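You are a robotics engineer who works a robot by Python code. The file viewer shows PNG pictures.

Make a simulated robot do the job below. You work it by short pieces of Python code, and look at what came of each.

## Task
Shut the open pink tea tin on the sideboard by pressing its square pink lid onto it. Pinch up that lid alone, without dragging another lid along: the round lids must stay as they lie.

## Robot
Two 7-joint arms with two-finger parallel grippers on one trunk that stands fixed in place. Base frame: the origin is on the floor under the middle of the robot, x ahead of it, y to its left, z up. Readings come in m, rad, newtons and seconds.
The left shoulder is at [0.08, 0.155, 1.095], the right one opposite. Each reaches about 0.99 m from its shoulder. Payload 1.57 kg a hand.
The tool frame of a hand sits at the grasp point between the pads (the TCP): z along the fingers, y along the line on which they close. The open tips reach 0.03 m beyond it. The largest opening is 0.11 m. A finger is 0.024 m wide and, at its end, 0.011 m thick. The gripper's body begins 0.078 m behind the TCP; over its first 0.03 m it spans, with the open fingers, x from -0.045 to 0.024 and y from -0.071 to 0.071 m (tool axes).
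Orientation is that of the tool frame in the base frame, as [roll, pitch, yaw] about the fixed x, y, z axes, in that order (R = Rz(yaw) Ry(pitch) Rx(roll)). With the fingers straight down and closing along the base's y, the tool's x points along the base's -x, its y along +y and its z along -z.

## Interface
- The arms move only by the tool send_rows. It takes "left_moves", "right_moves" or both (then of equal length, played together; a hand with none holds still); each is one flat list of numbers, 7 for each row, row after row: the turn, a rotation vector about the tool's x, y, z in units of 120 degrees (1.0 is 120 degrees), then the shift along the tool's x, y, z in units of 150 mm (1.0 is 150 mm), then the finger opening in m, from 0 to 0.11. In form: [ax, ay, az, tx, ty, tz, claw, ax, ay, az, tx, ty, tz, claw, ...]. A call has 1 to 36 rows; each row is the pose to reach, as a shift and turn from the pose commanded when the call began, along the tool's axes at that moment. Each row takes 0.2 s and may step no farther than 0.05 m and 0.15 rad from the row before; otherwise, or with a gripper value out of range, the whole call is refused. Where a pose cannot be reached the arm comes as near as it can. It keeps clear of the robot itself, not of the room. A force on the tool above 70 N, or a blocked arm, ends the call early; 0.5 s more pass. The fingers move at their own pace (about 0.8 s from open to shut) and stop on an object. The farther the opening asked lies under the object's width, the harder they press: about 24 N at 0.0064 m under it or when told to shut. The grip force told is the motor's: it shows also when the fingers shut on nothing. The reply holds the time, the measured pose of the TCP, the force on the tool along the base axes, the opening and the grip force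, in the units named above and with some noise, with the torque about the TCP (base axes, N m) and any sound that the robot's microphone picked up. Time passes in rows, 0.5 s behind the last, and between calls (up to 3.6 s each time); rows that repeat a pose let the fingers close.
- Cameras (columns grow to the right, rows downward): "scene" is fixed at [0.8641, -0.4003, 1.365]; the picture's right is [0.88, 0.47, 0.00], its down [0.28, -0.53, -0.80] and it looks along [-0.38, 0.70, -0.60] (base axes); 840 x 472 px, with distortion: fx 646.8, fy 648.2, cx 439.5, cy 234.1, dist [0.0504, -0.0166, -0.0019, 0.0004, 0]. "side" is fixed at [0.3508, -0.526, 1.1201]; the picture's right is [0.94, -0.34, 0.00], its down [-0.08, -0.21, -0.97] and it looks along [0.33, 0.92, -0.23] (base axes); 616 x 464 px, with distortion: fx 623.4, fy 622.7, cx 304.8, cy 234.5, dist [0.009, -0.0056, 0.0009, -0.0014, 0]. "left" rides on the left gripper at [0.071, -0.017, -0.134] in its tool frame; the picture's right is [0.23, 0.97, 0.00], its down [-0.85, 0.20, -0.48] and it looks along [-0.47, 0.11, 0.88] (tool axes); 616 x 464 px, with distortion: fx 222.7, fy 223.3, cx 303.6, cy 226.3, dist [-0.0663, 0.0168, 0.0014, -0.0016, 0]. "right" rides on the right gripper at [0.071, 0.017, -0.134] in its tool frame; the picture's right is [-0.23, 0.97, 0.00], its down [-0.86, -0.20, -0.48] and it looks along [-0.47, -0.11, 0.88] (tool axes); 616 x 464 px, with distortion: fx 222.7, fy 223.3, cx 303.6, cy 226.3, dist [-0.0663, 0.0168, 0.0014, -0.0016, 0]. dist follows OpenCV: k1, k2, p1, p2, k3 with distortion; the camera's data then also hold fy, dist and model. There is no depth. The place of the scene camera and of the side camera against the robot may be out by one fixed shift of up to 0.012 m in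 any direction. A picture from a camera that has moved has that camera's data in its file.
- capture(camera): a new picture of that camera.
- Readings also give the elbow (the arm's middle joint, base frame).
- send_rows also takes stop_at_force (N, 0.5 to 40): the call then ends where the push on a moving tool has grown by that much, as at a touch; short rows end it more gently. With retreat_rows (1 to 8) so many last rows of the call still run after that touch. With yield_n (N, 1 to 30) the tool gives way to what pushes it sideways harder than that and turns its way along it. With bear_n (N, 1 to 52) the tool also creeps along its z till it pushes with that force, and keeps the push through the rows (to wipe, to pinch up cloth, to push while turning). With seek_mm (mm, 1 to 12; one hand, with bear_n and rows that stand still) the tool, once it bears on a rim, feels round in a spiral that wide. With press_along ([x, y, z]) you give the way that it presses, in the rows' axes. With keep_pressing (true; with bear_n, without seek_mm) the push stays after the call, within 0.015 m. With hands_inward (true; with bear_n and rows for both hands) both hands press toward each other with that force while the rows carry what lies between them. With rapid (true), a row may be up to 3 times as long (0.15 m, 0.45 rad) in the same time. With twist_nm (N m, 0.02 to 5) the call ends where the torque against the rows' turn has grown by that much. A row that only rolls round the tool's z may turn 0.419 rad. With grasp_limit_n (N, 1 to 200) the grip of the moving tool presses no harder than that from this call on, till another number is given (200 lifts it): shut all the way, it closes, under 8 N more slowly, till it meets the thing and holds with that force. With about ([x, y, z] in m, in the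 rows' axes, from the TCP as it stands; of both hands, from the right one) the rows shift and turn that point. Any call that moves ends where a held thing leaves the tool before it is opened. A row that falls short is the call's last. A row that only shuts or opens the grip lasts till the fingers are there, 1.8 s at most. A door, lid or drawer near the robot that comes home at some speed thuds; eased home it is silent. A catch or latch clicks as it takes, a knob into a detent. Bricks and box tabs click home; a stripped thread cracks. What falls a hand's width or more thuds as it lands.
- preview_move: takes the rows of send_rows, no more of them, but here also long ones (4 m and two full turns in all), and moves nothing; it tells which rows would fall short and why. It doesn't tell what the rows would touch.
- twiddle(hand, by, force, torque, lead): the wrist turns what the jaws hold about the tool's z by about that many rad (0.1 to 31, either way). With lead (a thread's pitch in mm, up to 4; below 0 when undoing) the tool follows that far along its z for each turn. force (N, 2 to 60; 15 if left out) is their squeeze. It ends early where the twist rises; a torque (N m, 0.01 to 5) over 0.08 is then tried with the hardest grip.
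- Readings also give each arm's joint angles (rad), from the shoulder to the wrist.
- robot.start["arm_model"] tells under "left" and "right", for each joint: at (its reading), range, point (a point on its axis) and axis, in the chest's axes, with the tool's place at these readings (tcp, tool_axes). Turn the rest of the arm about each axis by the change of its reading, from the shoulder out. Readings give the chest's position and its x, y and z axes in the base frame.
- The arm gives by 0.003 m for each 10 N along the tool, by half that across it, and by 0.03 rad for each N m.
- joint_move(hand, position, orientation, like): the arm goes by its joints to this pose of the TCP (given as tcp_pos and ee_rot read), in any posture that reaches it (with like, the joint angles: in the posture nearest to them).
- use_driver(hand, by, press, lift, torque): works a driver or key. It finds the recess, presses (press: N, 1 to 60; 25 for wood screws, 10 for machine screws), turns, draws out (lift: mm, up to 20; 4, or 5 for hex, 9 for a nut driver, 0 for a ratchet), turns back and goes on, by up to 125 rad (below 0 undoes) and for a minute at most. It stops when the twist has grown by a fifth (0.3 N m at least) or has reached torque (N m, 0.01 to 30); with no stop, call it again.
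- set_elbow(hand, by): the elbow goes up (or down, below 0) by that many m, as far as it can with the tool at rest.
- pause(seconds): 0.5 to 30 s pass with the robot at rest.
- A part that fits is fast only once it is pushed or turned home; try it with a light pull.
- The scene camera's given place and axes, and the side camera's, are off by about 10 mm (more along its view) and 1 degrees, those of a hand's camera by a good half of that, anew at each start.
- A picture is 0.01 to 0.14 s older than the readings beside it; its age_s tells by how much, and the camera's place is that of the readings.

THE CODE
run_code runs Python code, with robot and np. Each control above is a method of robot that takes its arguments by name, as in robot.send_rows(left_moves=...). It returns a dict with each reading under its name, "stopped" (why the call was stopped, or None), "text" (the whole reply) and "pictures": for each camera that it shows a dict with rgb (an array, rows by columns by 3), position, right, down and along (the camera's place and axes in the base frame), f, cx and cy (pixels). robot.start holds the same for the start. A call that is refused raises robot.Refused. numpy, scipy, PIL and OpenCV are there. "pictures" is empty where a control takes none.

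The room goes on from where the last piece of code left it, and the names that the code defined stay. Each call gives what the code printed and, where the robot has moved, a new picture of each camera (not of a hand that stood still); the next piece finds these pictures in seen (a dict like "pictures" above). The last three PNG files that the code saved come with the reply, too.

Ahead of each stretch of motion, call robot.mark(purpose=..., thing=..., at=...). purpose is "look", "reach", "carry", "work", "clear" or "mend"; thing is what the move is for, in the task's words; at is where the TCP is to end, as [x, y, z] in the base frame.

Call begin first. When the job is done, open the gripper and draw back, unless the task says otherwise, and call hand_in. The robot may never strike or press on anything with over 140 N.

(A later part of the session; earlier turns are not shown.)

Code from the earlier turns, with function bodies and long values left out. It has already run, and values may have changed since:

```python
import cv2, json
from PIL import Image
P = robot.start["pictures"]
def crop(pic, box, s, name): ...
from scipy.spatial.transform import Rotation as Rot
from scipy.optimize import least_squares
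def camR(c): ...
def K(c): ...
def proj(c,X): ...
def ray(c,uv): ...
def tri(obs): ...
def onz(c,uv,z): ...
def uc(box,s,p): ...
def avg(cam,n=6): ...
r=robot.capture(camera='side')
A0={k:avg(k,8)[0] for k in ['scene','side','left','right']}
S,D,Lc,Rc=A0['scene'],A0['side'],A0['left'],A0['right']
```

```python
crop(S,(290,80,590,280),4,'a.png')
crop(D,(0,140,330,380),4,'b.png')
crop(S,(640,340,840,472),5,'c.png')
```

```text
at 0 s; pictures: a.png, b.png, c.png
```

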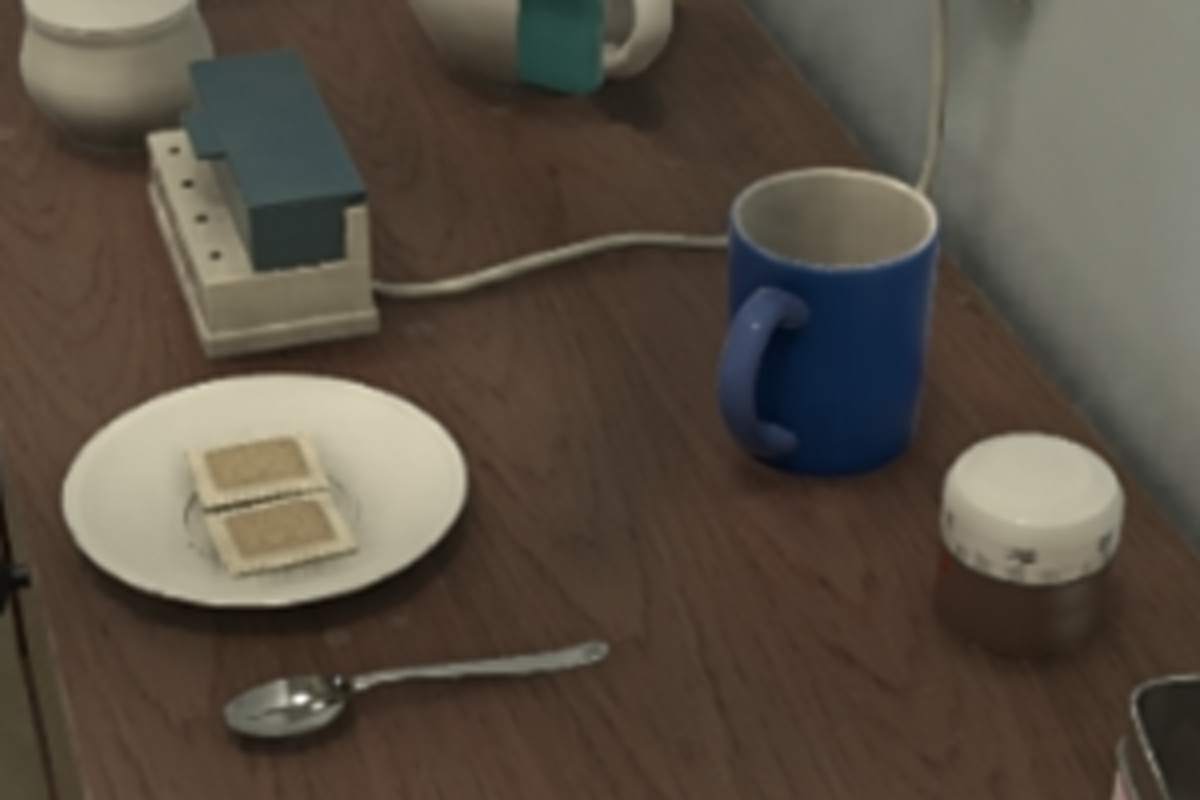

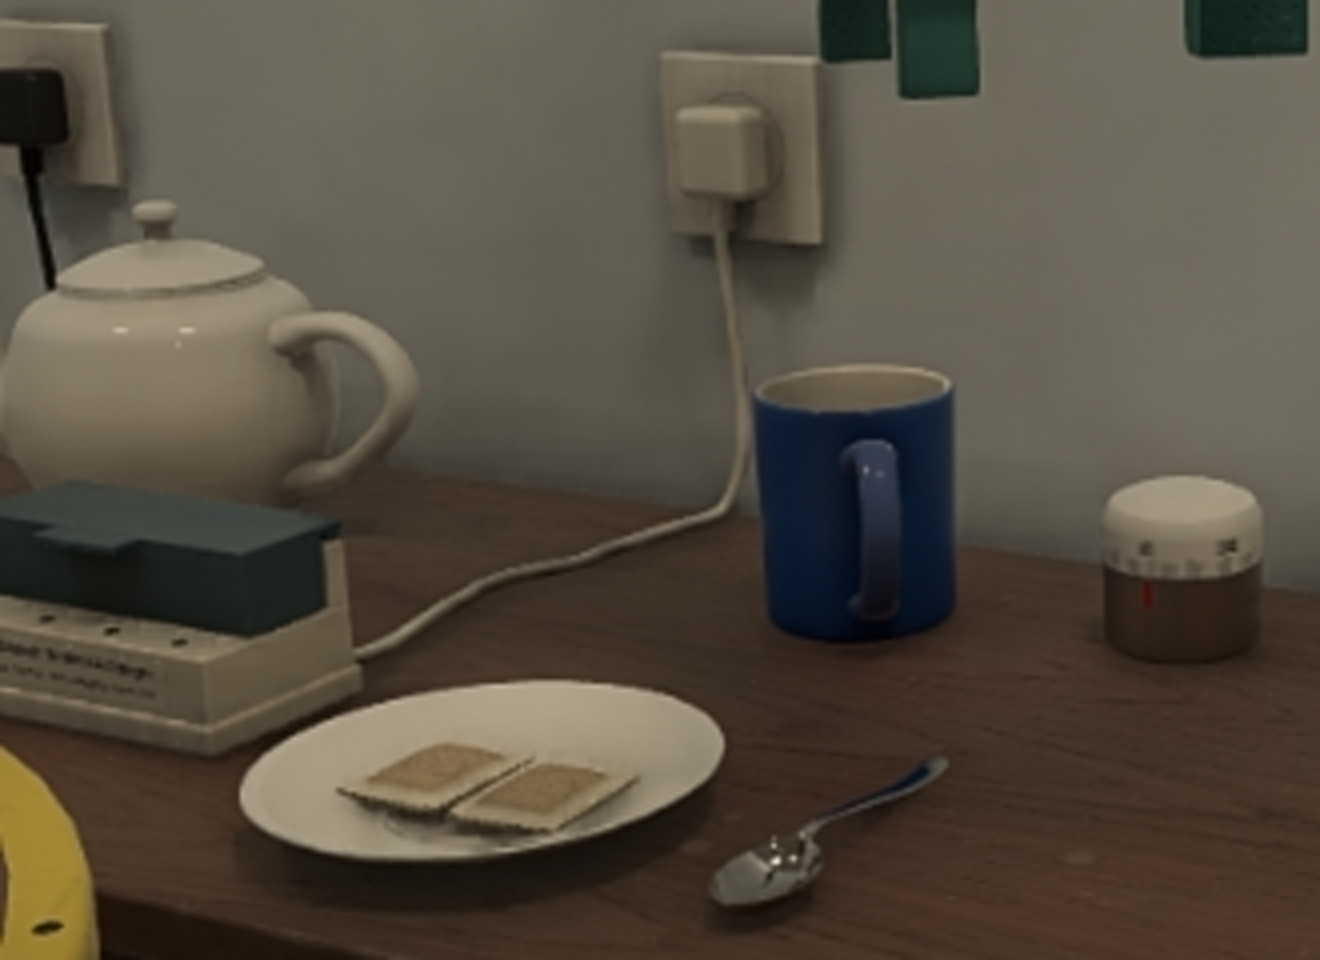

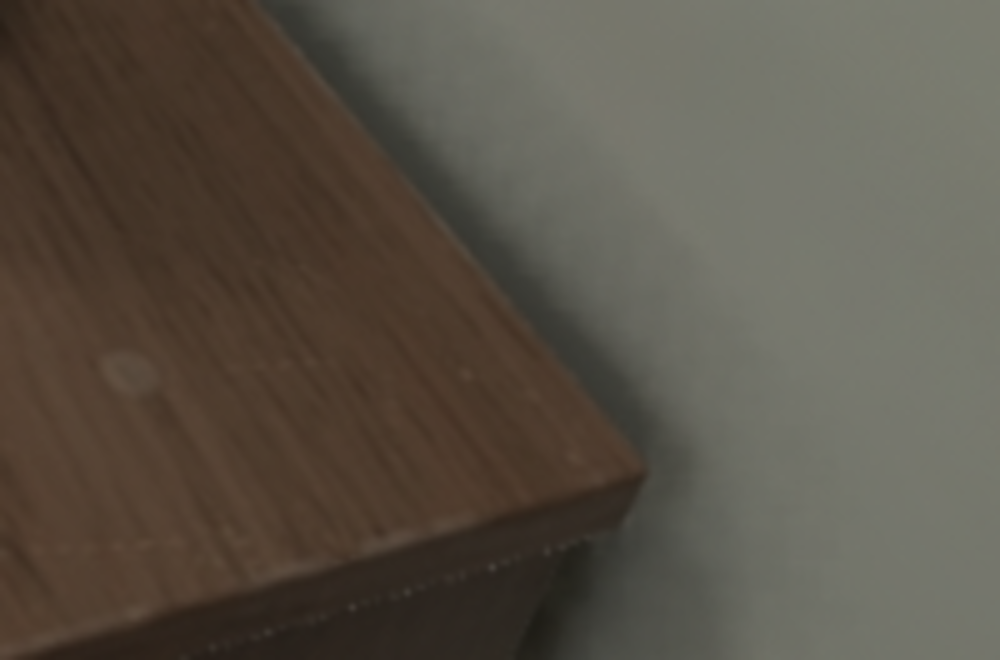

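```python
def pose(r,h):
    return np.array(r[h+'_tcp_pos']),Rot.from_euler('xyz',r[h+'_ee_rot']).as_matrix()
pL0,RL0=pose(robot.start,'left'); pR0,RR0=pose(robot.start,'right')
def corr(c,d):
    # d: shift (cam axes), rotvec (cam axes)
    R=camR(c); o=dict(c); o['position']=c['position']+R.T@d[:3]
    R2=Rot.from_rotvec(d[3:]).as_matrix().T@R
    o['right'],o['down'],o['along']=R2; return o
sA=lambda p:uc((60,60),4,p); sC=lambda p:uc((390,0),6,p); dB=lambda p:uc((180,0),4,p)
s2=lambda p:uc((290,80),4,p); d2=lambda p:uc((0,140),4,p)
l1=lambda p:uc((50,0),4,p); l2=lambda p:uc((316,0),4,p); r1=lambda p:uc((190,0),3,p)
# (cam, hand, tool x sign, y sign, outer, uv)
FO=[('scene','R',1,-1,1,sA((299,845))),('scene','R',-1,-1,1,sA((385,885))),('scene','R',-1,-1,0,sA((440,853))),
('scene','R',1,1,0,sA((766,503))),('scene','R',-1,1,0,sA((858,535))),('scene','R',-1,1,1,sA((880,515))),
('scene','L',1,-1,1,sC((175,606))),('scene','L',-1,-1,1,sC((274,626))),('scene','L',-1,-1,0,sC((303,608))),
('scene','L',1,1,0,sC((449,376))),('scene','L',-1,1,0,sC((547,396))),('scene','L',-1,1,1,sC((565,380))),
('side','R',1,-1,1,dB((730,689))),('side','R',-1,-1,1,dB((875,683))),('side','R',1,-1,0,dB((717,683))),
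('side','R',1,1,0,dB((478,617))),('side','R',-1,1,0,dB((588,613))),('side','R',1,1,1,dB((467,611))),
('side','L',1,-1,1,dB((184,660))),('side','L',-1,-1,1,dB((260,656))),('side','L',1,1,0,dB((106,622))),('side','L',-1,1,0,dB((170,619))),
('left','L',1,-1,0,l1((739,716))),('left','L',1,-1,1,l1((692,705))),('left','L',-1,-1,0,l1((730,815))),
('left','L',1,1,0,l2((197,835))),('left','L',1,1,1,l2((240,842))),('left','L',-1,1,0,l2((162,918))),
('right','R',1,-1,0,r1((105,637))),('right','R',-1,-1,0,r1((134,710))),('right','R',1,-1,1,r1((76,641))),
('right','R',1,1,0,r1((534,541))),('right','R',1,1,1,r1((568,530))),('right','R',-1,1,0,r1((541,622)))]
LM={
'spoon_end':{'scene':s2((608,651)),'side':d2((947,761)),'left':l1((937,596)),'right':r1((938,324))},
'spoon_neck':{'scene':s2((352,684)),'side':d2((806,833)),'left':l1((794,408)),'right':r1((840,230))},
'bagA_c':{'scene':s2((281,530)),'side':d2((547,790)),'left':l1((987,233)),'right':r1((992,28))},
'bagB_c':{'scene':s2((257,464)),'side':d2((437,769)),'left':l1((1086,160))},
'bagA_1':{'scene':s2((232,574)),'side':d2((552,832)),'left':l1((908,213)),'right':r1((922,46))},
'bagA_2':{'scene':s2((357,547)),'side':d2((640,777)),'left':l1((983,333)),'right':r1((982,103))},
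'mug':{'scene':s2((834,218)),'side':d2((854,388)),'left':l2((287,771))},
'timer':{'scene':s2((1033,480)),'side':d2((1183,501))},
'plate_tl':{'scene':sC((834,75)),'side':d2((661,54)),'left':l2((1117,950))},
'plate_tr':{'scene':sC((961,184)),'side':d2((817,59)),'left':l2((808,1075))},
'plate_br':{'scene':sC((925,483)),'side':d2((821,245)),'left':l2((633,935))},
'box_br':{'scene':s2((379,312)),'side':d2((361,671)),'left':l2((350,205))},
'box_tr':{'scene':s2((366,191)),'side':d2((341,521)),'left':l2((438,152))},
'box_tl':{'scene':s2((247,206)),'side':d2((242,556))},
'hole':{'scene':s2((215,255)),'side':d2((180,642))},
'hole3':{'scene':s2((187,184)),'side':d2((47,619))},
'spot1':{'scene':s2((337,637)),'side':d2((696,847)),'right':r1((890,159))},
'corner':{'scene':uc((640,340),5,(648,470)),'side':np.array([556,320.])},
'corner2':{'left':l1((68,716)),'right':r1((322,677))},
'lid':{'scene':uc((370,320),8,(520,400)),'side':uc((330,325),8,(505,295)),'left':uc((95,140),10,(455,468))},
'tin':{'scene':uc((545,235),7,(470,240)),'side':uc((375,225),8,(422,191))},
}
names=['scene','side','left','right']; keys=list(LM)
X0=np.array([tri([(A0[c],uv) for c,uv in LM[k].items()])[0] for k in keys])
def res(x):
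    C={n:corr(A0[n],x[6*i:6*i+6]) for i,n in enumerate(names)}
    hw,th,tz=x[24:27]; X=x[27:].reshape(-1,3); out=[]
    for i,n in enumerate(names):
        sp,sr=(0.012,0.017) if i<2 else (0.005,0.01)
        out+=list(x[6*i:6*i+3]/sp)+list(x[6*i+3:6*i+6]/sr)
    out+=[(hw-.012)/.0007,(th-.011)/.001,(tz-.03)/.0007]
    for c,h,sx,sy,o,uv in FO:
        p,R=(pL0,RL0) if h=='L' else (pR0,RR0)
        out+=list((proj(C[c],p+R@np.array([sx*hw,sy*(.055+o*th),tz]))[0]-uv)/0.8)
    for k,Xk in zip(keys,X):
        for c,uv in LM[k].items(): out+=list((proj(C[c],Xk)[0]-uv)/0.6)
    zz=[X[keys.index(k)][2] for k in('spot1','corner','corner2')]
    out+=[(zz[0]-zz[1])/.0005,(zz[0]-zz[2])/.0005]
    a,b,c=[X[keys.index(k)] for k in('plate_tl','plate_tr','plate_br')]
    out+=[(a[2]-b[2])/.0005,(b[0]-c[0])/.0005,(b[1]-c[1])/.0005]
    return np.array(out)
sol=least_squares(res,np.r_[np.zeros(24),.012,.011,.03,X0.ravel()],loss='soft_l1',f_scale=1.5)
x=sol.x; np.set_printoptions(precision=4,suppress=True,linewidth=160)
CAL={n:x[6*i:6*i+6].copy() for i,n in enumerate(names)}
print(CAL,x[24:27]); cov=np.linalg.inv(sol.jac.T@sol.jac); sd=np.sqrt(np.diag(cov))
C0={n:corr(A0[n],CAL[n]) for n in names}
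for i,k in enumerate(keys):
    Xk=x[27+3*i:30+3*i]; print(k,Xk,sd[27+3*i:30+3*i],[np.round(proj(C0[c],Xk)[0]-uv,1) for c,uv in LM[k].items()])
print(np.round(sol.fun[27:27+2*len(FO)].reshape(-1,2)*.8,1).tolist())
```

```text
{'scene': array([ 0.0048, -0.0156,  0.0028, -0.015 ,  0.0124, -0.0014]), 'side': array([-0.0014, -0.0041, -0.0085, -0.0038,  0.0064,  0.0025]), 'left': array([ 0.0048,  0.0001, -0.011 , -0.0174, -0.0013, -0.0047]), 'right': array([ 0.0057, -0.0011,  0.0052, -0.0031,  0.0021,  0.0064])} [0.0113 0.01   0.0301]
spoon_end [0.5371 0.252  0.8018] [0.0009 0.001  0.0013] [array([ 0. , -0.3]), array([-0.5, -0.1]), array([0.2, 0.3]), array([-0.9,  0.2])]
spoon_neck [0.4756 0.1825 0.8128] [0.0009 0.001  0.0012] [array([ 0.9, -0.1]), array([-0.2,  0.3]), array([-0.5, -0.6]), array([0.2, 0.3])]
bagA_c [0.4043 0.2451 0.8133] [0.001  0.001  0.0013] [array([-0.1, -0.3]), array([-0.4, -0. ]), array([-0.1,  1.2]), array([-0.3, -0.2])]
bagB_c [0.3733 0.2748 0.8138] [0.001  0.0011 0.0013] [array([-0.6,  0.2]), array([ 0.3, -0.1]), array([0.3, 0.1])]
bagA_1 [0.4032 0.2153 0.8113] [0.0009 0.0009 0.0012] [array([0.2, 0.3]), array([-0.1, -0.1]), array([-0.2,  0.1]), array([ 0.1, -0.3])]
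bagA_2 [0.4342 0.2501 0.8116] [0.0009 0.001  0.0013] [array([-0. ,  0.4]), array([-0.4, -0.1]), array([-0.1, -0.2]), array([0.3, 0.5])]
mug [0.5445 0.4185 0.8948] [0.0008 0.0013 0.0013] [array([-0.4,  0.1]), array([-0.1,  0.1]), array([0.1, 0.6])]
timer [0.6561 0.344  0.8575] [0.0009 0.0021 0.0015] [array([0. , 0.2]), array([-0.1, -0.2])]
plate_tl [0.5034 0.615  1.0096] [0.0009 0.0024 0.0012] [array([-0.7,  0.2]), array([ 0.1, -0. ]), array([0.1, 0.5])]
plate_tr [0.5619 0.5585 1.0097] [0.0007 0.0017 0.0011] [array([ 0.2, -0.2]), array([-0.5,  0.5]), array([-0.2,  0. ])]
plate_br [0.5618 0.5585 0.9283] [0.0008 0.0017 0.0013] [array([0.2, 0.1]), array([ 0.3, -0.3]), array([ 0.1, -0.4])]
box_br [0.3546 0.395  0.8095] [0.0013 0.0015 0.0016] [array([-0.2,  1.2]), array([ 1.2, -0.3]), array([ 0.6, -0.7])]
box_tr [0.3505 0.3976 0.8661] [0.001  0.0011 0.0014] [array([ 0.2, -0.2]), array([0. , 0.2]), array([-0.1, -0.1])]
box_tl [0.3172 0.3611 0.8676] [0.0012 0.0022 0.0015] [array([0. , 0.1]), array([-0.1, -0.1])]
hole [0.2947 0.3668 0.8368] [0.0013 0.0024 0.0016] [array([-0.1, -0.2]), array([0.1, 0.2])]
hole3 [0.2494 0.4121 0.8361] [0.0014 0.0027 0.0017] [array([-0.1, -0.3]), array([0.1, 0.2])]
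spot1 [0.4469 0.2155 0.7989] [0.001  0.0013 0.0013] [array([0.2, 0.2]), array([0. , 0.3]), array([ 0.1, -0.2])]
corner [0.9799 0.1343 0.7989] [0.0018 0.0019 0.0014] [array([-0.,  0.]), array([-0. , -0.1])]
corner2 [ 0.6863 -0.1609  0.7987] [0.0017 0.0017 0.0014] [array([-0.6,  0.1]), array([ 0.7, -0.1])]
lid [0.6506 0.0151 0.8388] [0.0009 0.0009 0.0012] [array([-0.5, -0.4]), array([0.2, 0.4]), array([0.2, 1. ])]
tin [0.785  0.1734 0.9136] [0.001  0.0016 0.0014] [array([0. , 0.1]), array([-0.1, -0.1])]
[[-0.2, -0.2], [2.5, 0.1], [-0.1, -0.4], [-1.0, 1.3], [-2.2, 0.7], [0.1, -0.2], [0.9, -1.3], [1.6, -0.4], [0.7, -0.8], [0.1, -0.0], [-0.3, 0.2], [-0.1, 0.0], [3.4, 0.1], [-0.7, -0.0], [-0.2, -0.3], [0.8, -0.1], [-0.5, -0.1], [-0.6, 0.2], [0.6, -0.2], [-0.4, 0.1], [0.2, -0.4], [0.1, -0.2], [0.8, -0.4], [0.2, -0.4], [0.7, 0.1], [-0.5, -1.0], [-0.4, -0.2], [-0.7, 0.5], [0.2, -0.4], [1.4, -0.4], [-1.8, 1.0], [-1.0, -0.6], [1.3, 0.1], [-0.4, 0.3]]
at 0 s; pictures: none, as the robot has not moved
```

```python
def rsq(a,r,n=12,m=10):
    pts=[]
    for k in range(4):
        th=k*np.pi/2; Rk=np.array([[np.cos(th),-np.sin(th)],[np.sin(th),np.cos(th)]])
        seg=[[a,t] for t in np.linspace(-(a-r),a-r,m,endpoint=False)]+[[a-r+r*np.cos(t),a-r+r*np.sin(t)] for t in np.linspace(0,np.pi/2,n,endpoint=False)]
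        pts+=list(np.array(seg)@Rk.T)
    return np.array(pts)
def Rz(t): return Rot.from_euler('z',t).as_matrix()
def ring(c,yaw,a,r,dz=0,R=None):
    q=rsq(a,r); q=np.c_[q,np.full(len(q),dz)]
    return q@(Rz(yaw) if R is None else R).T+np.asarray(c)
def circ(c,r): 
    t=np.linspace(0,2*np.pi,90,endpoint=False); return np.asarray(c)+np.c_[r*np.cos(t),r*np.sin(t),0*t]
def sdist(poly,pts):
    a=poly;b=np.roll(poly,-1,0);d=b-a;L2=(d*d).sum(1)+1e-12
    area=np.sign(np.sum(a[:,0]*b[:,1]-a[:,1]*b[:,0]))
    v=pts[:,None,:]-a[None];t=np.clip((v*d).sum(2)/L2,0,1);e=v-t[...,None]*d
    n=np.linalg.norm(e,axis=2);i=n.argmin(1);j=np.arange(len(pts))
    s=np.sign(d[i,1]*v[j,i,0]-d[i,0]*v[j,i,1])*area
    return n[j,i]*s
def over(c,box,s,curves,name,gain=1.0,pts=None):
    x0,y0,x1,y1=box
    im=cv2.resize(np.clip(c['rgb'][y0:y1,x0:x1]*float(gain),0,255).astype(np.uint8),None,fx=s,fy=s,interpolation=cv2.INTER_CUBIC)
    cols=[(0,255,0),(0,255,255),(255,255,0),(255,0,255),(255,128,0),(100,100,255)]
    for i,X in enumerate(curves):
        for u in (proj(c,X)-[x0,y0]+.5)*s-.5:
            if abs(u).max()<5000: cv2.circle(im,(int(round(u[0])),int(round(u[1]))),1,cols[i%6],-1)
    if pts is not None:
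        for u in (np.asarray(pts)-[x0,y0]+.5)*s-.5: cv2.circle(im,(int(round(u[0])),int(round(u[1]))),2,(255,0,0),-1)
    Image.fromarray(im).save(name)
U=lambda box,s,L:np.array([uc(box,s,p) for p in L])
lid_top={'scene':U((370,320),8,[(197,300),(215,255),(300,220),(400,195),(500,170),(600,150),(680,163),(720,205),(770,310),(820,420),(842,490),(815,545),(700,582),(575,613),(440,648),(380,658),(310,625),(265,520),(230,420)]),
'side':U((330,325),8,[(180,325),(230,262),(300,185),(370,153),(500,167),(650,192),(780,215),(828,255),(790,335),(740,420),(660,444),(500,415),(350,388),(240,369)]),
'left':U((95,140),10,[(186,410),(250,330),(350,258),(430,220),(520,287),(620,398),(728,530),(660,600),(570,680),(490,715),(380,650),(280,548)])}
lid_bot={'scene':U((370,320),8,[(380,751),(480,728),(600,696),(720,664),(810,636),(330,738)]),
'side':U((330,325),8,[(180,470),(240,492),(400,524),(550,556),(660,572),(720,558),(770,465)])}
def f(p):
    o=[]
    for n,u in lid_top.items(): o+=list(sdist(proj(C0[n],ring(p[:3],p[3],p[4],p[5])),u))
    for n,u in lid_bot.items(): o+=list(sdist(proj(C0[n],ring(p[:3],p[3],p[4]+.0005,p[5],-p[6])),u))
    return np.array(o)
s=least_squares(f,[.65,.015,.839,.75,.036,.012,.016]); LID=s.x; print('lid',LID,np.degrees(LID[3]),s.fun.std())
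tin_top={'scene':U((545,235),7,[(199,150),(225,112),(320,99),(450,93),(560,88),(622,110),(680,215),(730,310),(746,350),(715,384),(600,396),(450,405),(350,405),(295,378),(250,290),(222,220)]),
'side':U((375,225),8,[(163,200),(240,163),(320,130),(400,130),(500,145),(620,165),(680,185),(620,228),(560,256),(500,261),(400,246),(300,230),(210,215)])}
tin_bead={'scene':U((545,235),7,[(177,232),(215,345),(255,450),(310,497),(450,500),(600,490),(690,482)]),'side':U((375,225),8,[(215,328),(320,347),(420,363),(490,373),(600,350),(660,320)])}
tin_base={'scene':U((545,235),7,[(110,650),(150,780),(190,870),(240,902),(400,903),(550,893)]),'side':U((375,225),8,[(150,830),(230,852),(350,882),(475,907),(560,878),(640,820)])}
def f(p):
    o=[]
    for n,u in tin_top.items(): o+=list(sdist(proj(C0[n],ring(p[:3],p[3],p[4],p[5])),u))
    for n,u in tin_bead.items(): o+=list(sdist(proj(C0[n],ring(p[:3],p[3],p[4]+p[8],p[5]+p[8],-p[6])),u))
    for n,u in tin_base.items(): o+=list(sdist(proj(C0[n],ring(p[:3],p[3],p[4]+p[8],p[5]+p[8],-p[7])),u))
    return np.array(o)
s=least_squares(f,[.785,.173,.913,.55,.035,.012,.016,.11,.001]); TIN=s.x; print('tin',TIN,np.degrees(TIN[3]),s.fun.std())
yel={'scene':U((370,320),8,[(158,540),(175,470),(180,650),(250,750),(370,815),(500,833),(650,805),(780,725),(850,630),(868,540)]),'side':U((330,325),8,[(147,490),(165,440),(175,560),(280,622),(420,657),(550,665),(700,648),(820,590),(868,520),(835,452)])}
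def f(p): return np.concatenate([sdist(proj(C0[n],circ(p[:3],p[3])),u) for n,u in yel.items()])
s=least_squares(f,[.65,.015,.81,.045]); YEL=s.x; print('yellow',YEL,s.fun.std())
bl=np.array([onz(C0['side'],u,YEL[2]) for u in U((330,325),8,[(290,528),(340,562),(420,588),(510,598),(600,592),(650,578)])])
s=least_squares(lambda p:np.linalg.norm(bl[:,:2]-p[:2],axis=1)-p[2],[.65,.015,.03]); print('blue',s.x,np.linalg.norm(bl[:,:2]-YEL[:2],axis=1))
cv=[ring(LID[:3],*LID[3:6]),ring(LID[:3],*LID[3:6],-LID[6]),circ(YEL[:3],YEL[3]),circ([*s.x[:2],YEL[2]],s.x[2])]
over(C0['scene'],(370,320,500,440),8,cv,'a.png',1.6)
over(C0['side'],(330,325,460,430),8,cv,'b.png',2.2)
over(C0['side'],(330,325,460,430),8,[],'c.png',4)
```

```text
lid [0.6505 0.015  0.8402 0.7931 0.0372 0.0126 0.0173] 45.439444892919745 0.4306642295423664
tin [0.7844 0.1721 0.914  0.5713 0.0358 0.0136 0.0187 0.11   0.0011] 32.734306816276444 0.2533367424167403
yellow [0.6503 0.0144 0.8112 0.048 ] 0.5895207707440657
blue [0.6491 0.015  0.0304] [0.0315 0.0313 0.0308 0.0301 0.0298 0.0294]
at 0 s; pictures: a.png, b.png, c.png
```

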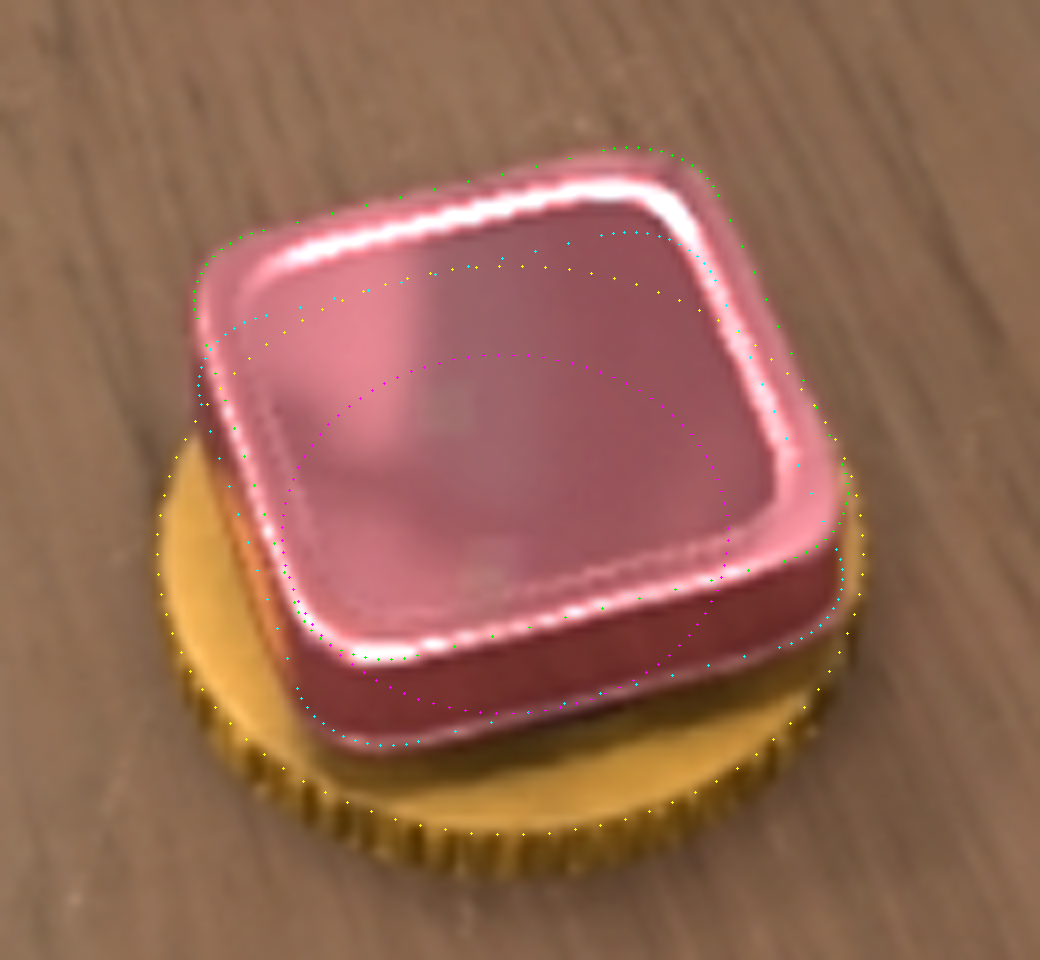

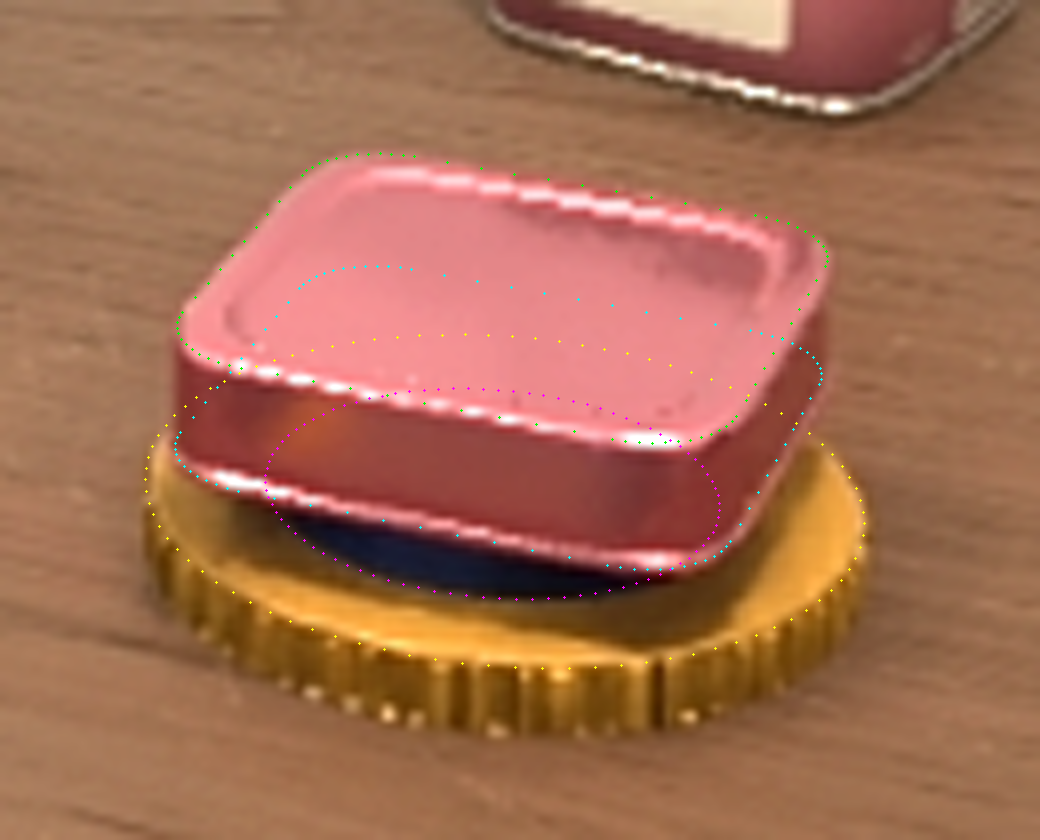

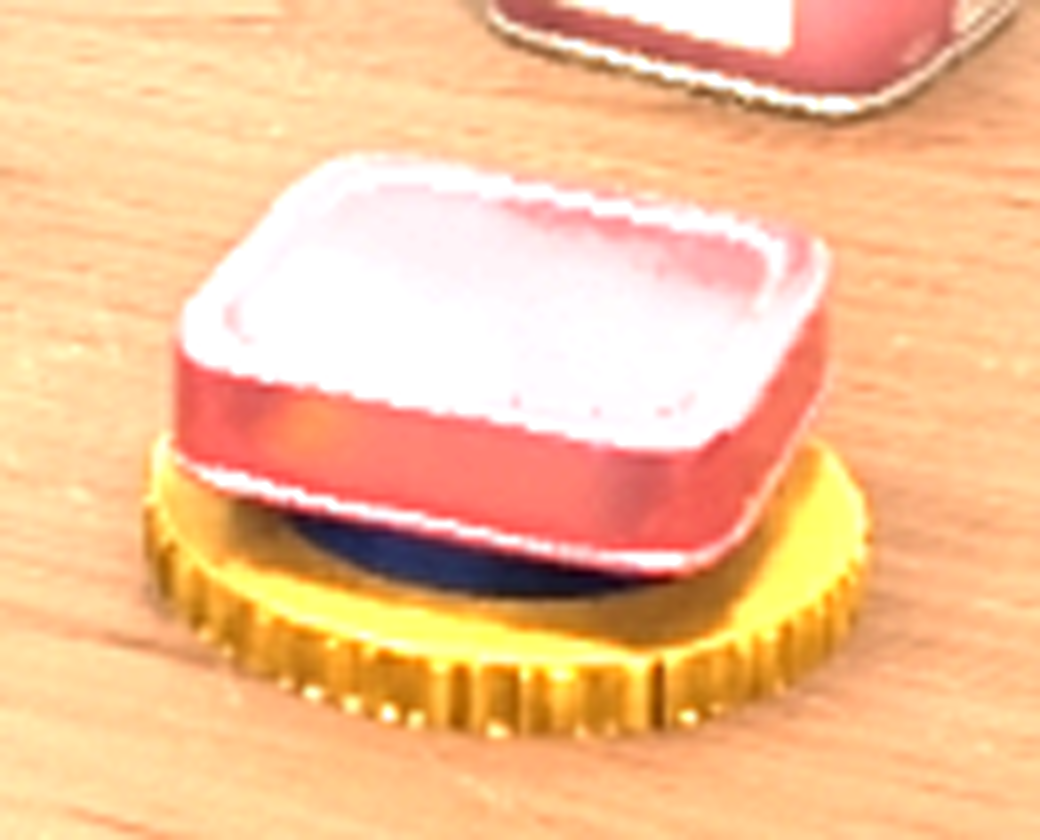

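```python
Rdown=np.diag([-1.,1,-1])
def Ryaw(t): return Rz(t)@Rdown
cmd=[pL0.copy(),RL0.copy()]
def rows_for(poses,base=None):
    p0,R0=base or cmd; out=[]
    for p,R,w in poses:
        out+=list(Rot.from_matrix(R0.T@R).as_rotvec()/np.radians(120))+list(R0.T@(np.asarray(p)-p0)/.15)+[w]
    return [float(v) for v in out]
def bez(ctrl,t):
    c=np.array(ctrl,float)
    while len(c)>1: c=c[:-1]*(1-t)+c[1:]*t
    return c[0]
def path(ctrl,R1,w0,w1,n,rot=(0,1)):
    p0,R0=cmd; ctrl=[p0]+list(ctrl)
    ts=np.linspace(0,1,400); Q=np.array([bez(ctrl,t) for t in ts]); L=np.r_[0,np.cumsum(np.linalg.norm(np.diff(Q,axis=0),axis=1))]
    rv=Rot.from_matrix(R0.T@R1).as_rotvec(); out=[]
    for i in range(1,n+1):
        u=i/n; e=u*u*(3-2*u); t=np.interp(e*L[-1],L,ts) if L[-1]>1e-9 else e
        er=np.clip((e-rot[0])/(rot[1]-rot[0]),0,1)
        out.append((bez(ctrl,t),R0@Rot.from_rotvec(rv*er).as_matrix(),w0+(w1-w0)*e))
    return out
def go(poses,**kw):
    r=robot.send_rows(left_moves=rows_for(poses),**kw)
    cmd[0],cmd[1]=np.array(poses[-1][0],float),poses[-1][1]
    print(r['text']); print('stopped:',r['stopped']); return r
pre=np.array([LID[0],LID[1],0.895])
ps=path([[0.60,0.13,1.03],[LID[0],LID[1],0.98],pre],Ryaw(LID[3]),.11,.096,13,rot=(0,.9))
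print(robot.preview_move(left_moves=rows_for(ps))['text'])
more=[([LID[0],LID[1],.856],Ryaw(LID[3]),.096),([LID[0],LID[1],.93],Ryaw(LID[3]),.07),([.68,.05,.99],Ryaw(LID[3]),.07),([TIN[0],TIN[1],.98],Ryaw(TIN[3]),.07),([TIN[0],TIN[1],.93],Ryaw(TIN[3]),.07)]
print(robot.preview_move(left_moves=rows_for(ps+more))['text'])
```

```text
every row is in reach
every row is in reach
at 0 s; pictures: scene, side
```

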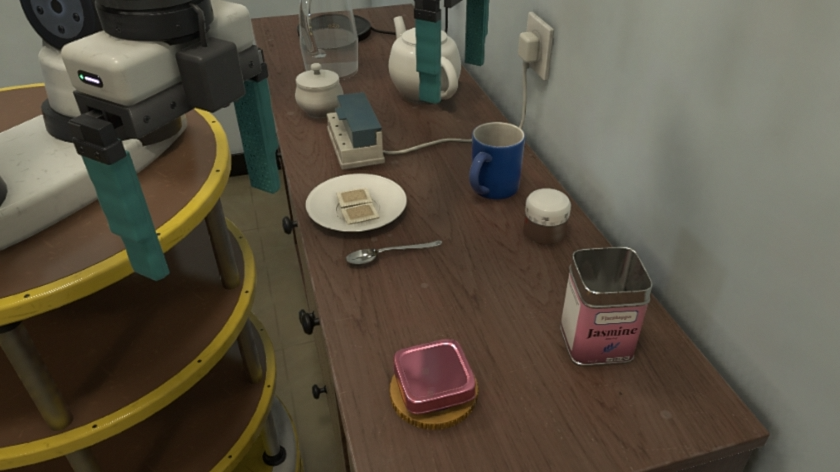

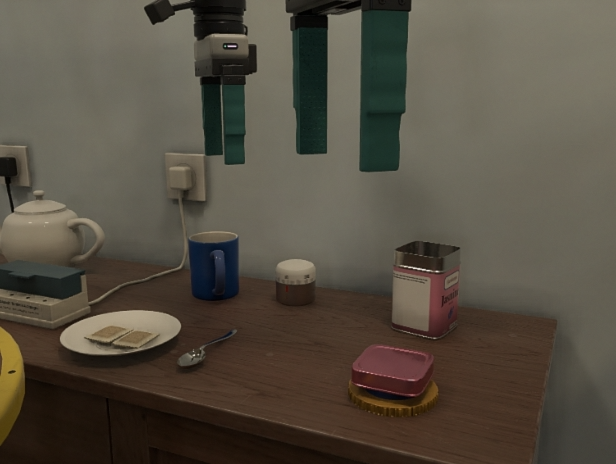

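```python
ps=path([[0.625,0.14,0.985],[LID[0],LID[1],0.955],pre],Ryaw(LID[3]),.11,.096,13,rot=(0,.95))
ds=[]
for p,R,w in ps:
    c=p+R@np.array([.08,-.018,-.145]); lo=np.array([.517,-.062,1.074]);hi=np.array([.541,-.04,1.2])
    ds.append(np.linalg.norm(c-np.clip(c,lo,hi)))
print(np.round(ds,3))
t=robot.preview_move(left_moves=rows_for(ps))['text']; print(t)
if min(ds)>.06 and 'every row is in reach' in t:
    robot.mark(purpose='reach',thing='square pink lid',at=[float(LID[0]),float(LID[1]),0.856])
    r1_=go(ps)
```

```text
[0.306 0.289 0.263 0.23  0.192 0.153 0.113 0.079 0.058 0.057 0.065 0.072 0.074]
every row is in reach
at 0 s; pictures: scene, side
```

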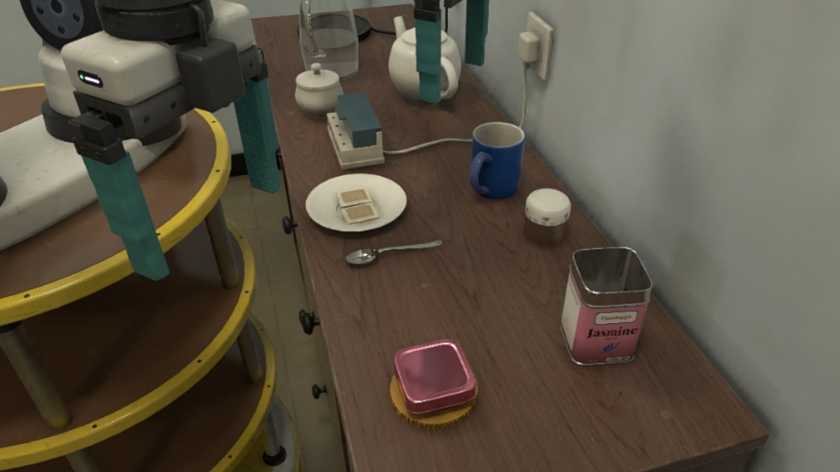

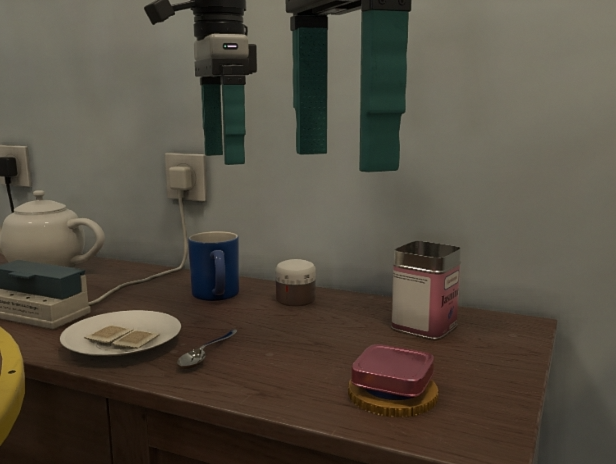

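```python
robot.mark(purpose='reach',thing='square pink lid',at=[float(LID[0]),float(LID[1]),0.856])
m1=go(ps)
A1={k:avg(k,8)[0] for k in ['scene','side','left']}
C1={n:corr(A1[n],CAL[n]) for n in A1}
def fingers(p,R,w):
    o=[]
    for sy in(-1,1):
        cs=np.array([[.0118,w/2,.03],[.0118,w/2+.0105,.03],[-.0118,w/2+.0105,.03],[-.0118,w/2,.03]])*[1,sy,1]
        for i in range(4): o+=list(np.linspace(cs[i],cs[(i+1)%4],8))
        for i in(0,3): o+=list(np.linspace(cs[i],cs[i]-[0,0,.04],12))
    return np.array(o)@R.T+p
p,R=pose(m1,'left')
cv=[ring(LID[:3],*LID[3:6]),fingers(p,R,m1['left_width']),circ(YEL[:3],YEL[3]),ring(TIN[:3],*TIN[3:6])]
over(C1['scene'],(350,260,520,440),6,cv,'a.png',1.5)
over(C1['side'],(310,280,480,430),6,cv,'b.png',2)
over(C1['left'],(190,70,430,290),5,cv,'c.png',1.3)
```

```text
clock: 3.6
left_tcp_pos: [0.6491, 0.0151, 0.8961]
left_ee_rot: [3.141, -0.003, -2.355]
left_ft_force: [-0.6, -0.1, 0.2]
left_torque: [0.01, 0.0, 0.01]
left_width: 0.0981
left_gripper_force: 0.0
left_joint angles: [-0.332, 0.815, -0.12, 1.543, -0.091, 0.827, 1.098]
left_elbow: [0.3786, 0.1, 1.3499]
right_tcp_pos: [0.53, -0.1192, 1.102]
right_ee_rot: [-3.141, -0.003, -3.14]
right_ft_force: [-0.6, -0.3, 0.1]
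right_torque: [-0.01, -0.03, -0.02]
right_width: 0.1101
right_gripper_force: 0.0
right_joint angles: [-0.164, 0.232, 0.01, 1.829, -0.18, 1.114, 0.257]
right_elbow: [0.2048, -0.1936, 1.4666]
left joints allow a turn about the tool's z of: [4.712, -2.443]
chest position: [0.0837, -0.0004, 1.095]
chest axes: [[1.0, 0.0, -0.0034], [0.0, 1.0, 0.0003], [0.0034, -0.0003, 1.0]]
stopped: None
at 4 s; pictures: scene, left, side, a.png, b.png, c.png
```

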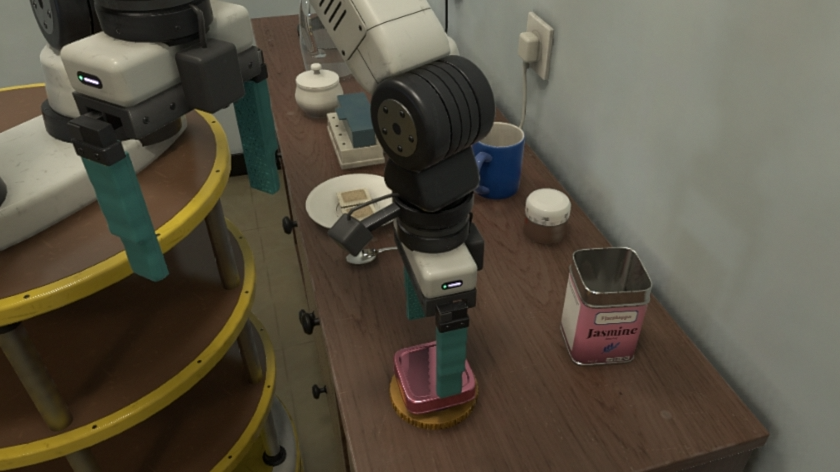

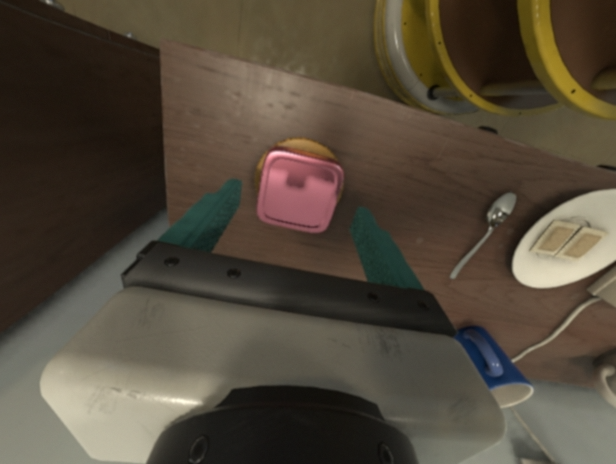

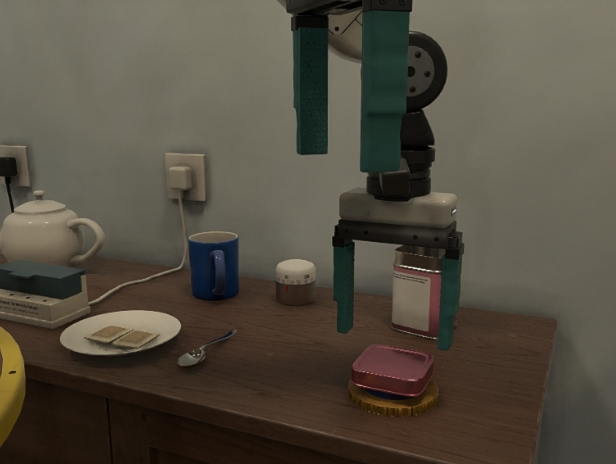

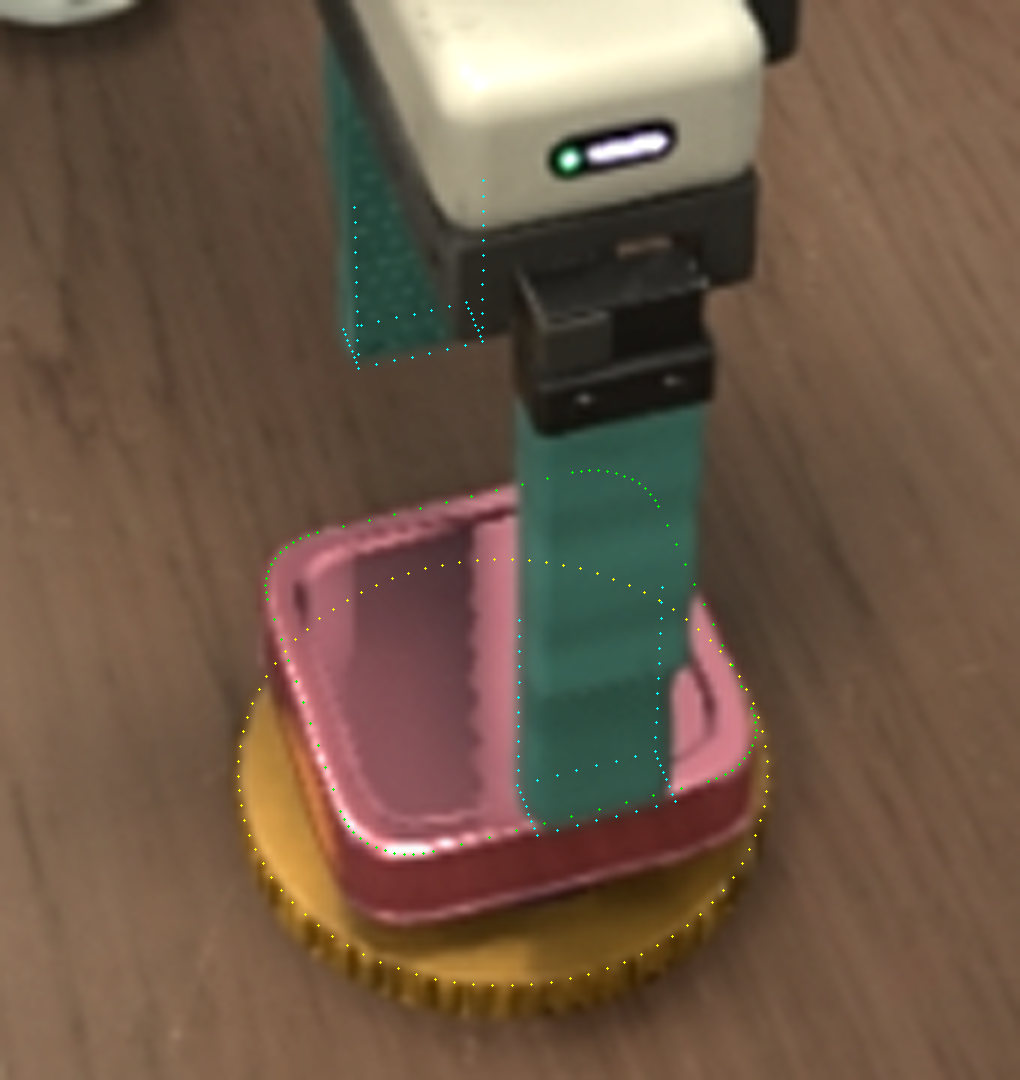

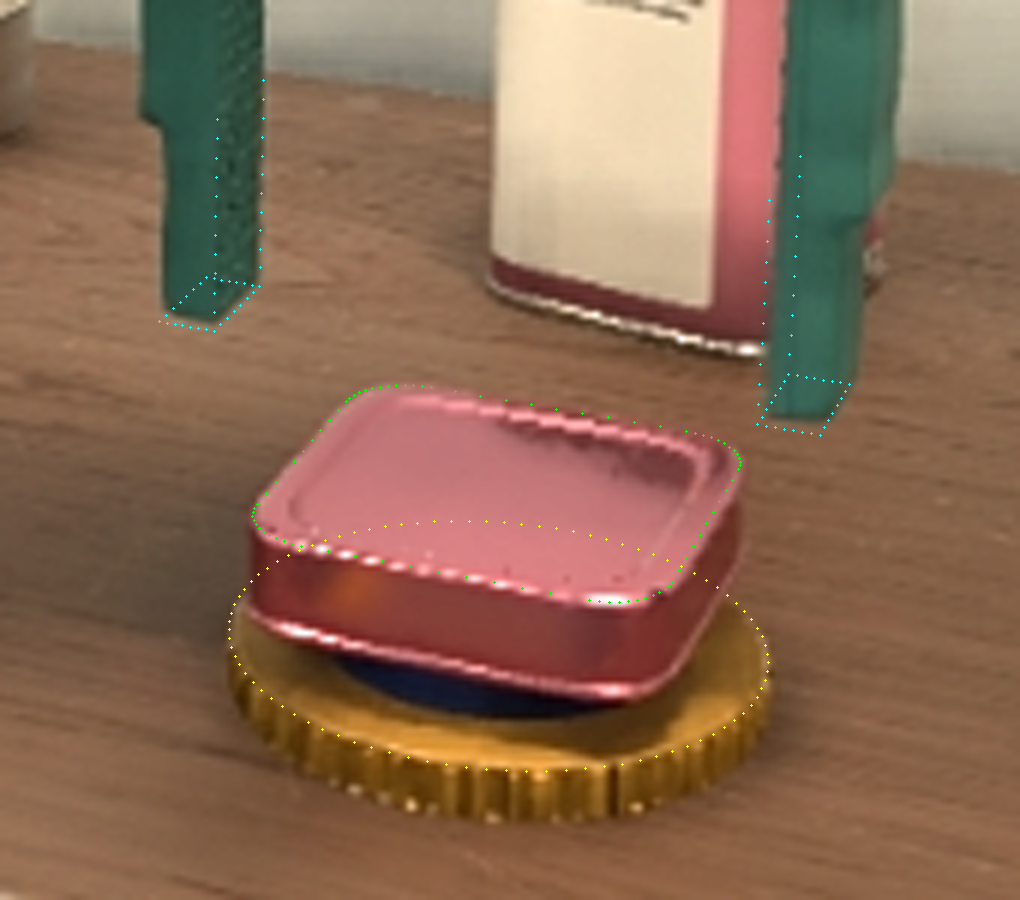

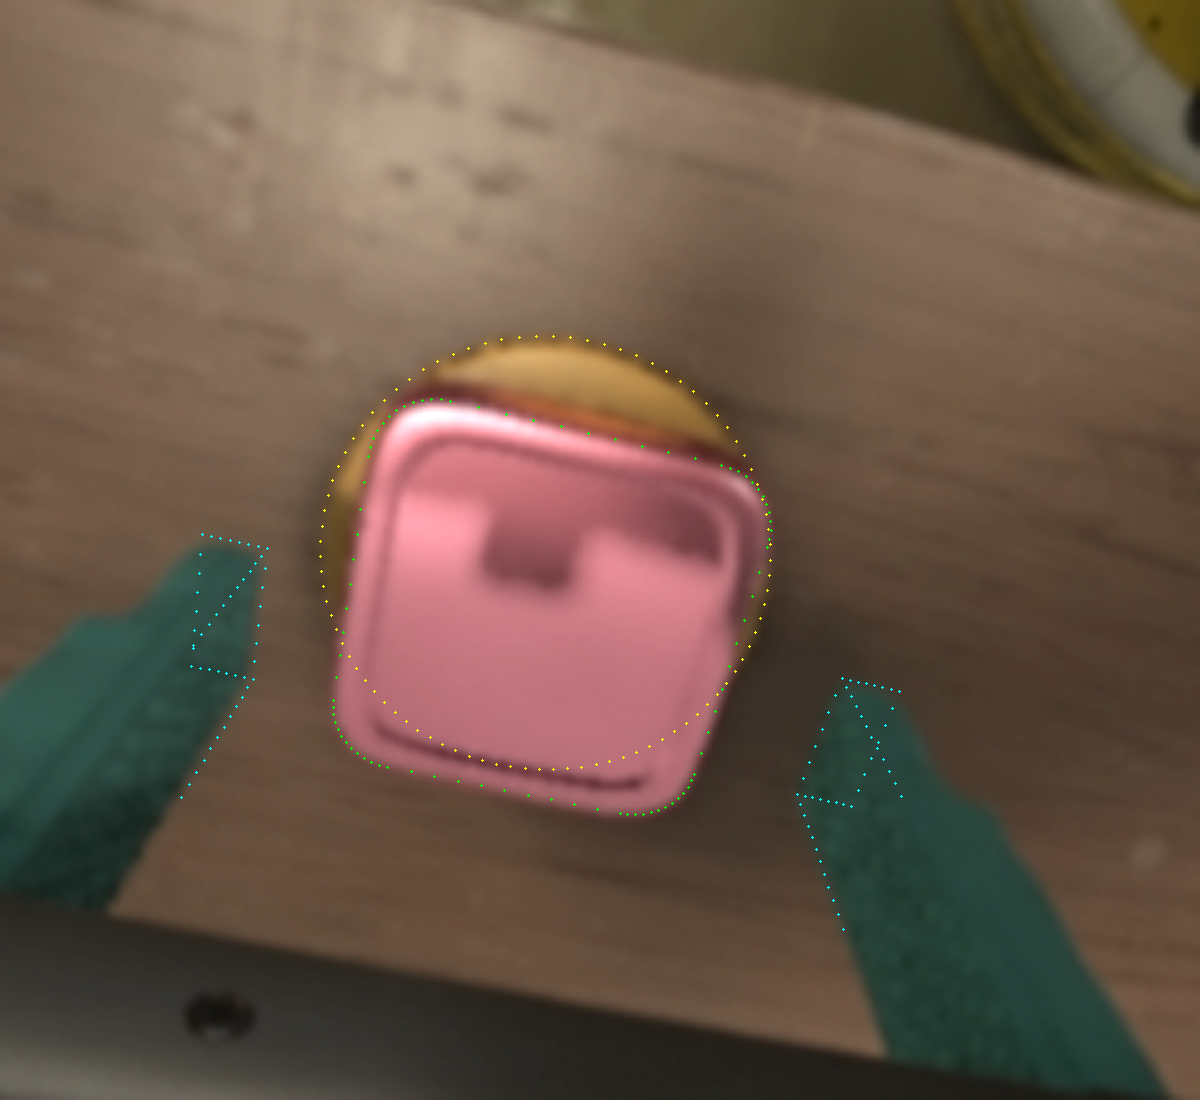

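```python
g=np.array([LID[0],LID[1],0.854])
ps=path([g],Ryaw(LID[3]),.096,.086,5)
ps+=[(g,Ryaw(LID[3]),.064)]*2
m2=go(ps)
A2={k:avg(k,8)[0] for k in ['scene','side','left']}
C2={n:corr(A2[n],CAL[n]) for n in A2}
p,R=pose(m2,'left')
cv=[ring(LID[:3],*LID[3:6]),fingers(p,R,m2['left_width']),circ(YEL[:3],YEL[3]),ring(TIN[:3],*TIN[3:6])]
over(C2['scene'],(350,260,520,440),6,cv,'a.png',1.5)
over(C2['side'],(310,280,480,430),6,cv,'b.png',2)
over(C2['left'],(190,70,430,290),5,cv,'c.png',1.3)
```

```text
clock: 5.8
left_tcp_pos: [0.6503, 0.0149, 0.8551]
left_ee_rot: [3.138, 0.0, -2.343]
left_ft_force: [0.6, -0.3, 0.5]
left_mean force: [0.48, -0.38, 0.05]
left_torque: [-0.01, 0.02, -0.05]
left_width: 0.0807
left_gripper_force: 23.7
left_joint angles: [-0.325, 0.883, -0.127, 1.548, -0.089, 0.754, 1.105]
left_elbow: [0.3919, 0.0926, 1.3283]
right_tcp_pos: [0.53, -0.1193, 1.1019]
right_ee_rot: [-3.141, -0.003, -3.14]
right_ft_force: [-0.7, 0.0, 0.8]
right_mean force: [-0.4, -0.13, 0.37]
right_torque: [-0.01, -0.04, 0.0]
right_width: 0.1101
right_gripper_force: 0.1
right_joint angles: [-0.164, 0.232, 0.01, 1.829, -0.18, 1.114, 0.257]
right_elbow: [0.2048, -0.1936, 1.4666]
left joints allow a turn about the tool's z of: [4.712, -2.269]
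chest position: [0.0838, -0.0004, 1.095]
chest axes: [[1.0, 0.0, -0.0035], [0.0, 1.0, 0.0004], [0.0035, -0.0004, 1.0]]
stopped: None
at 6 s; pictures: scene, left, side, a.png, b.png, c.png
```

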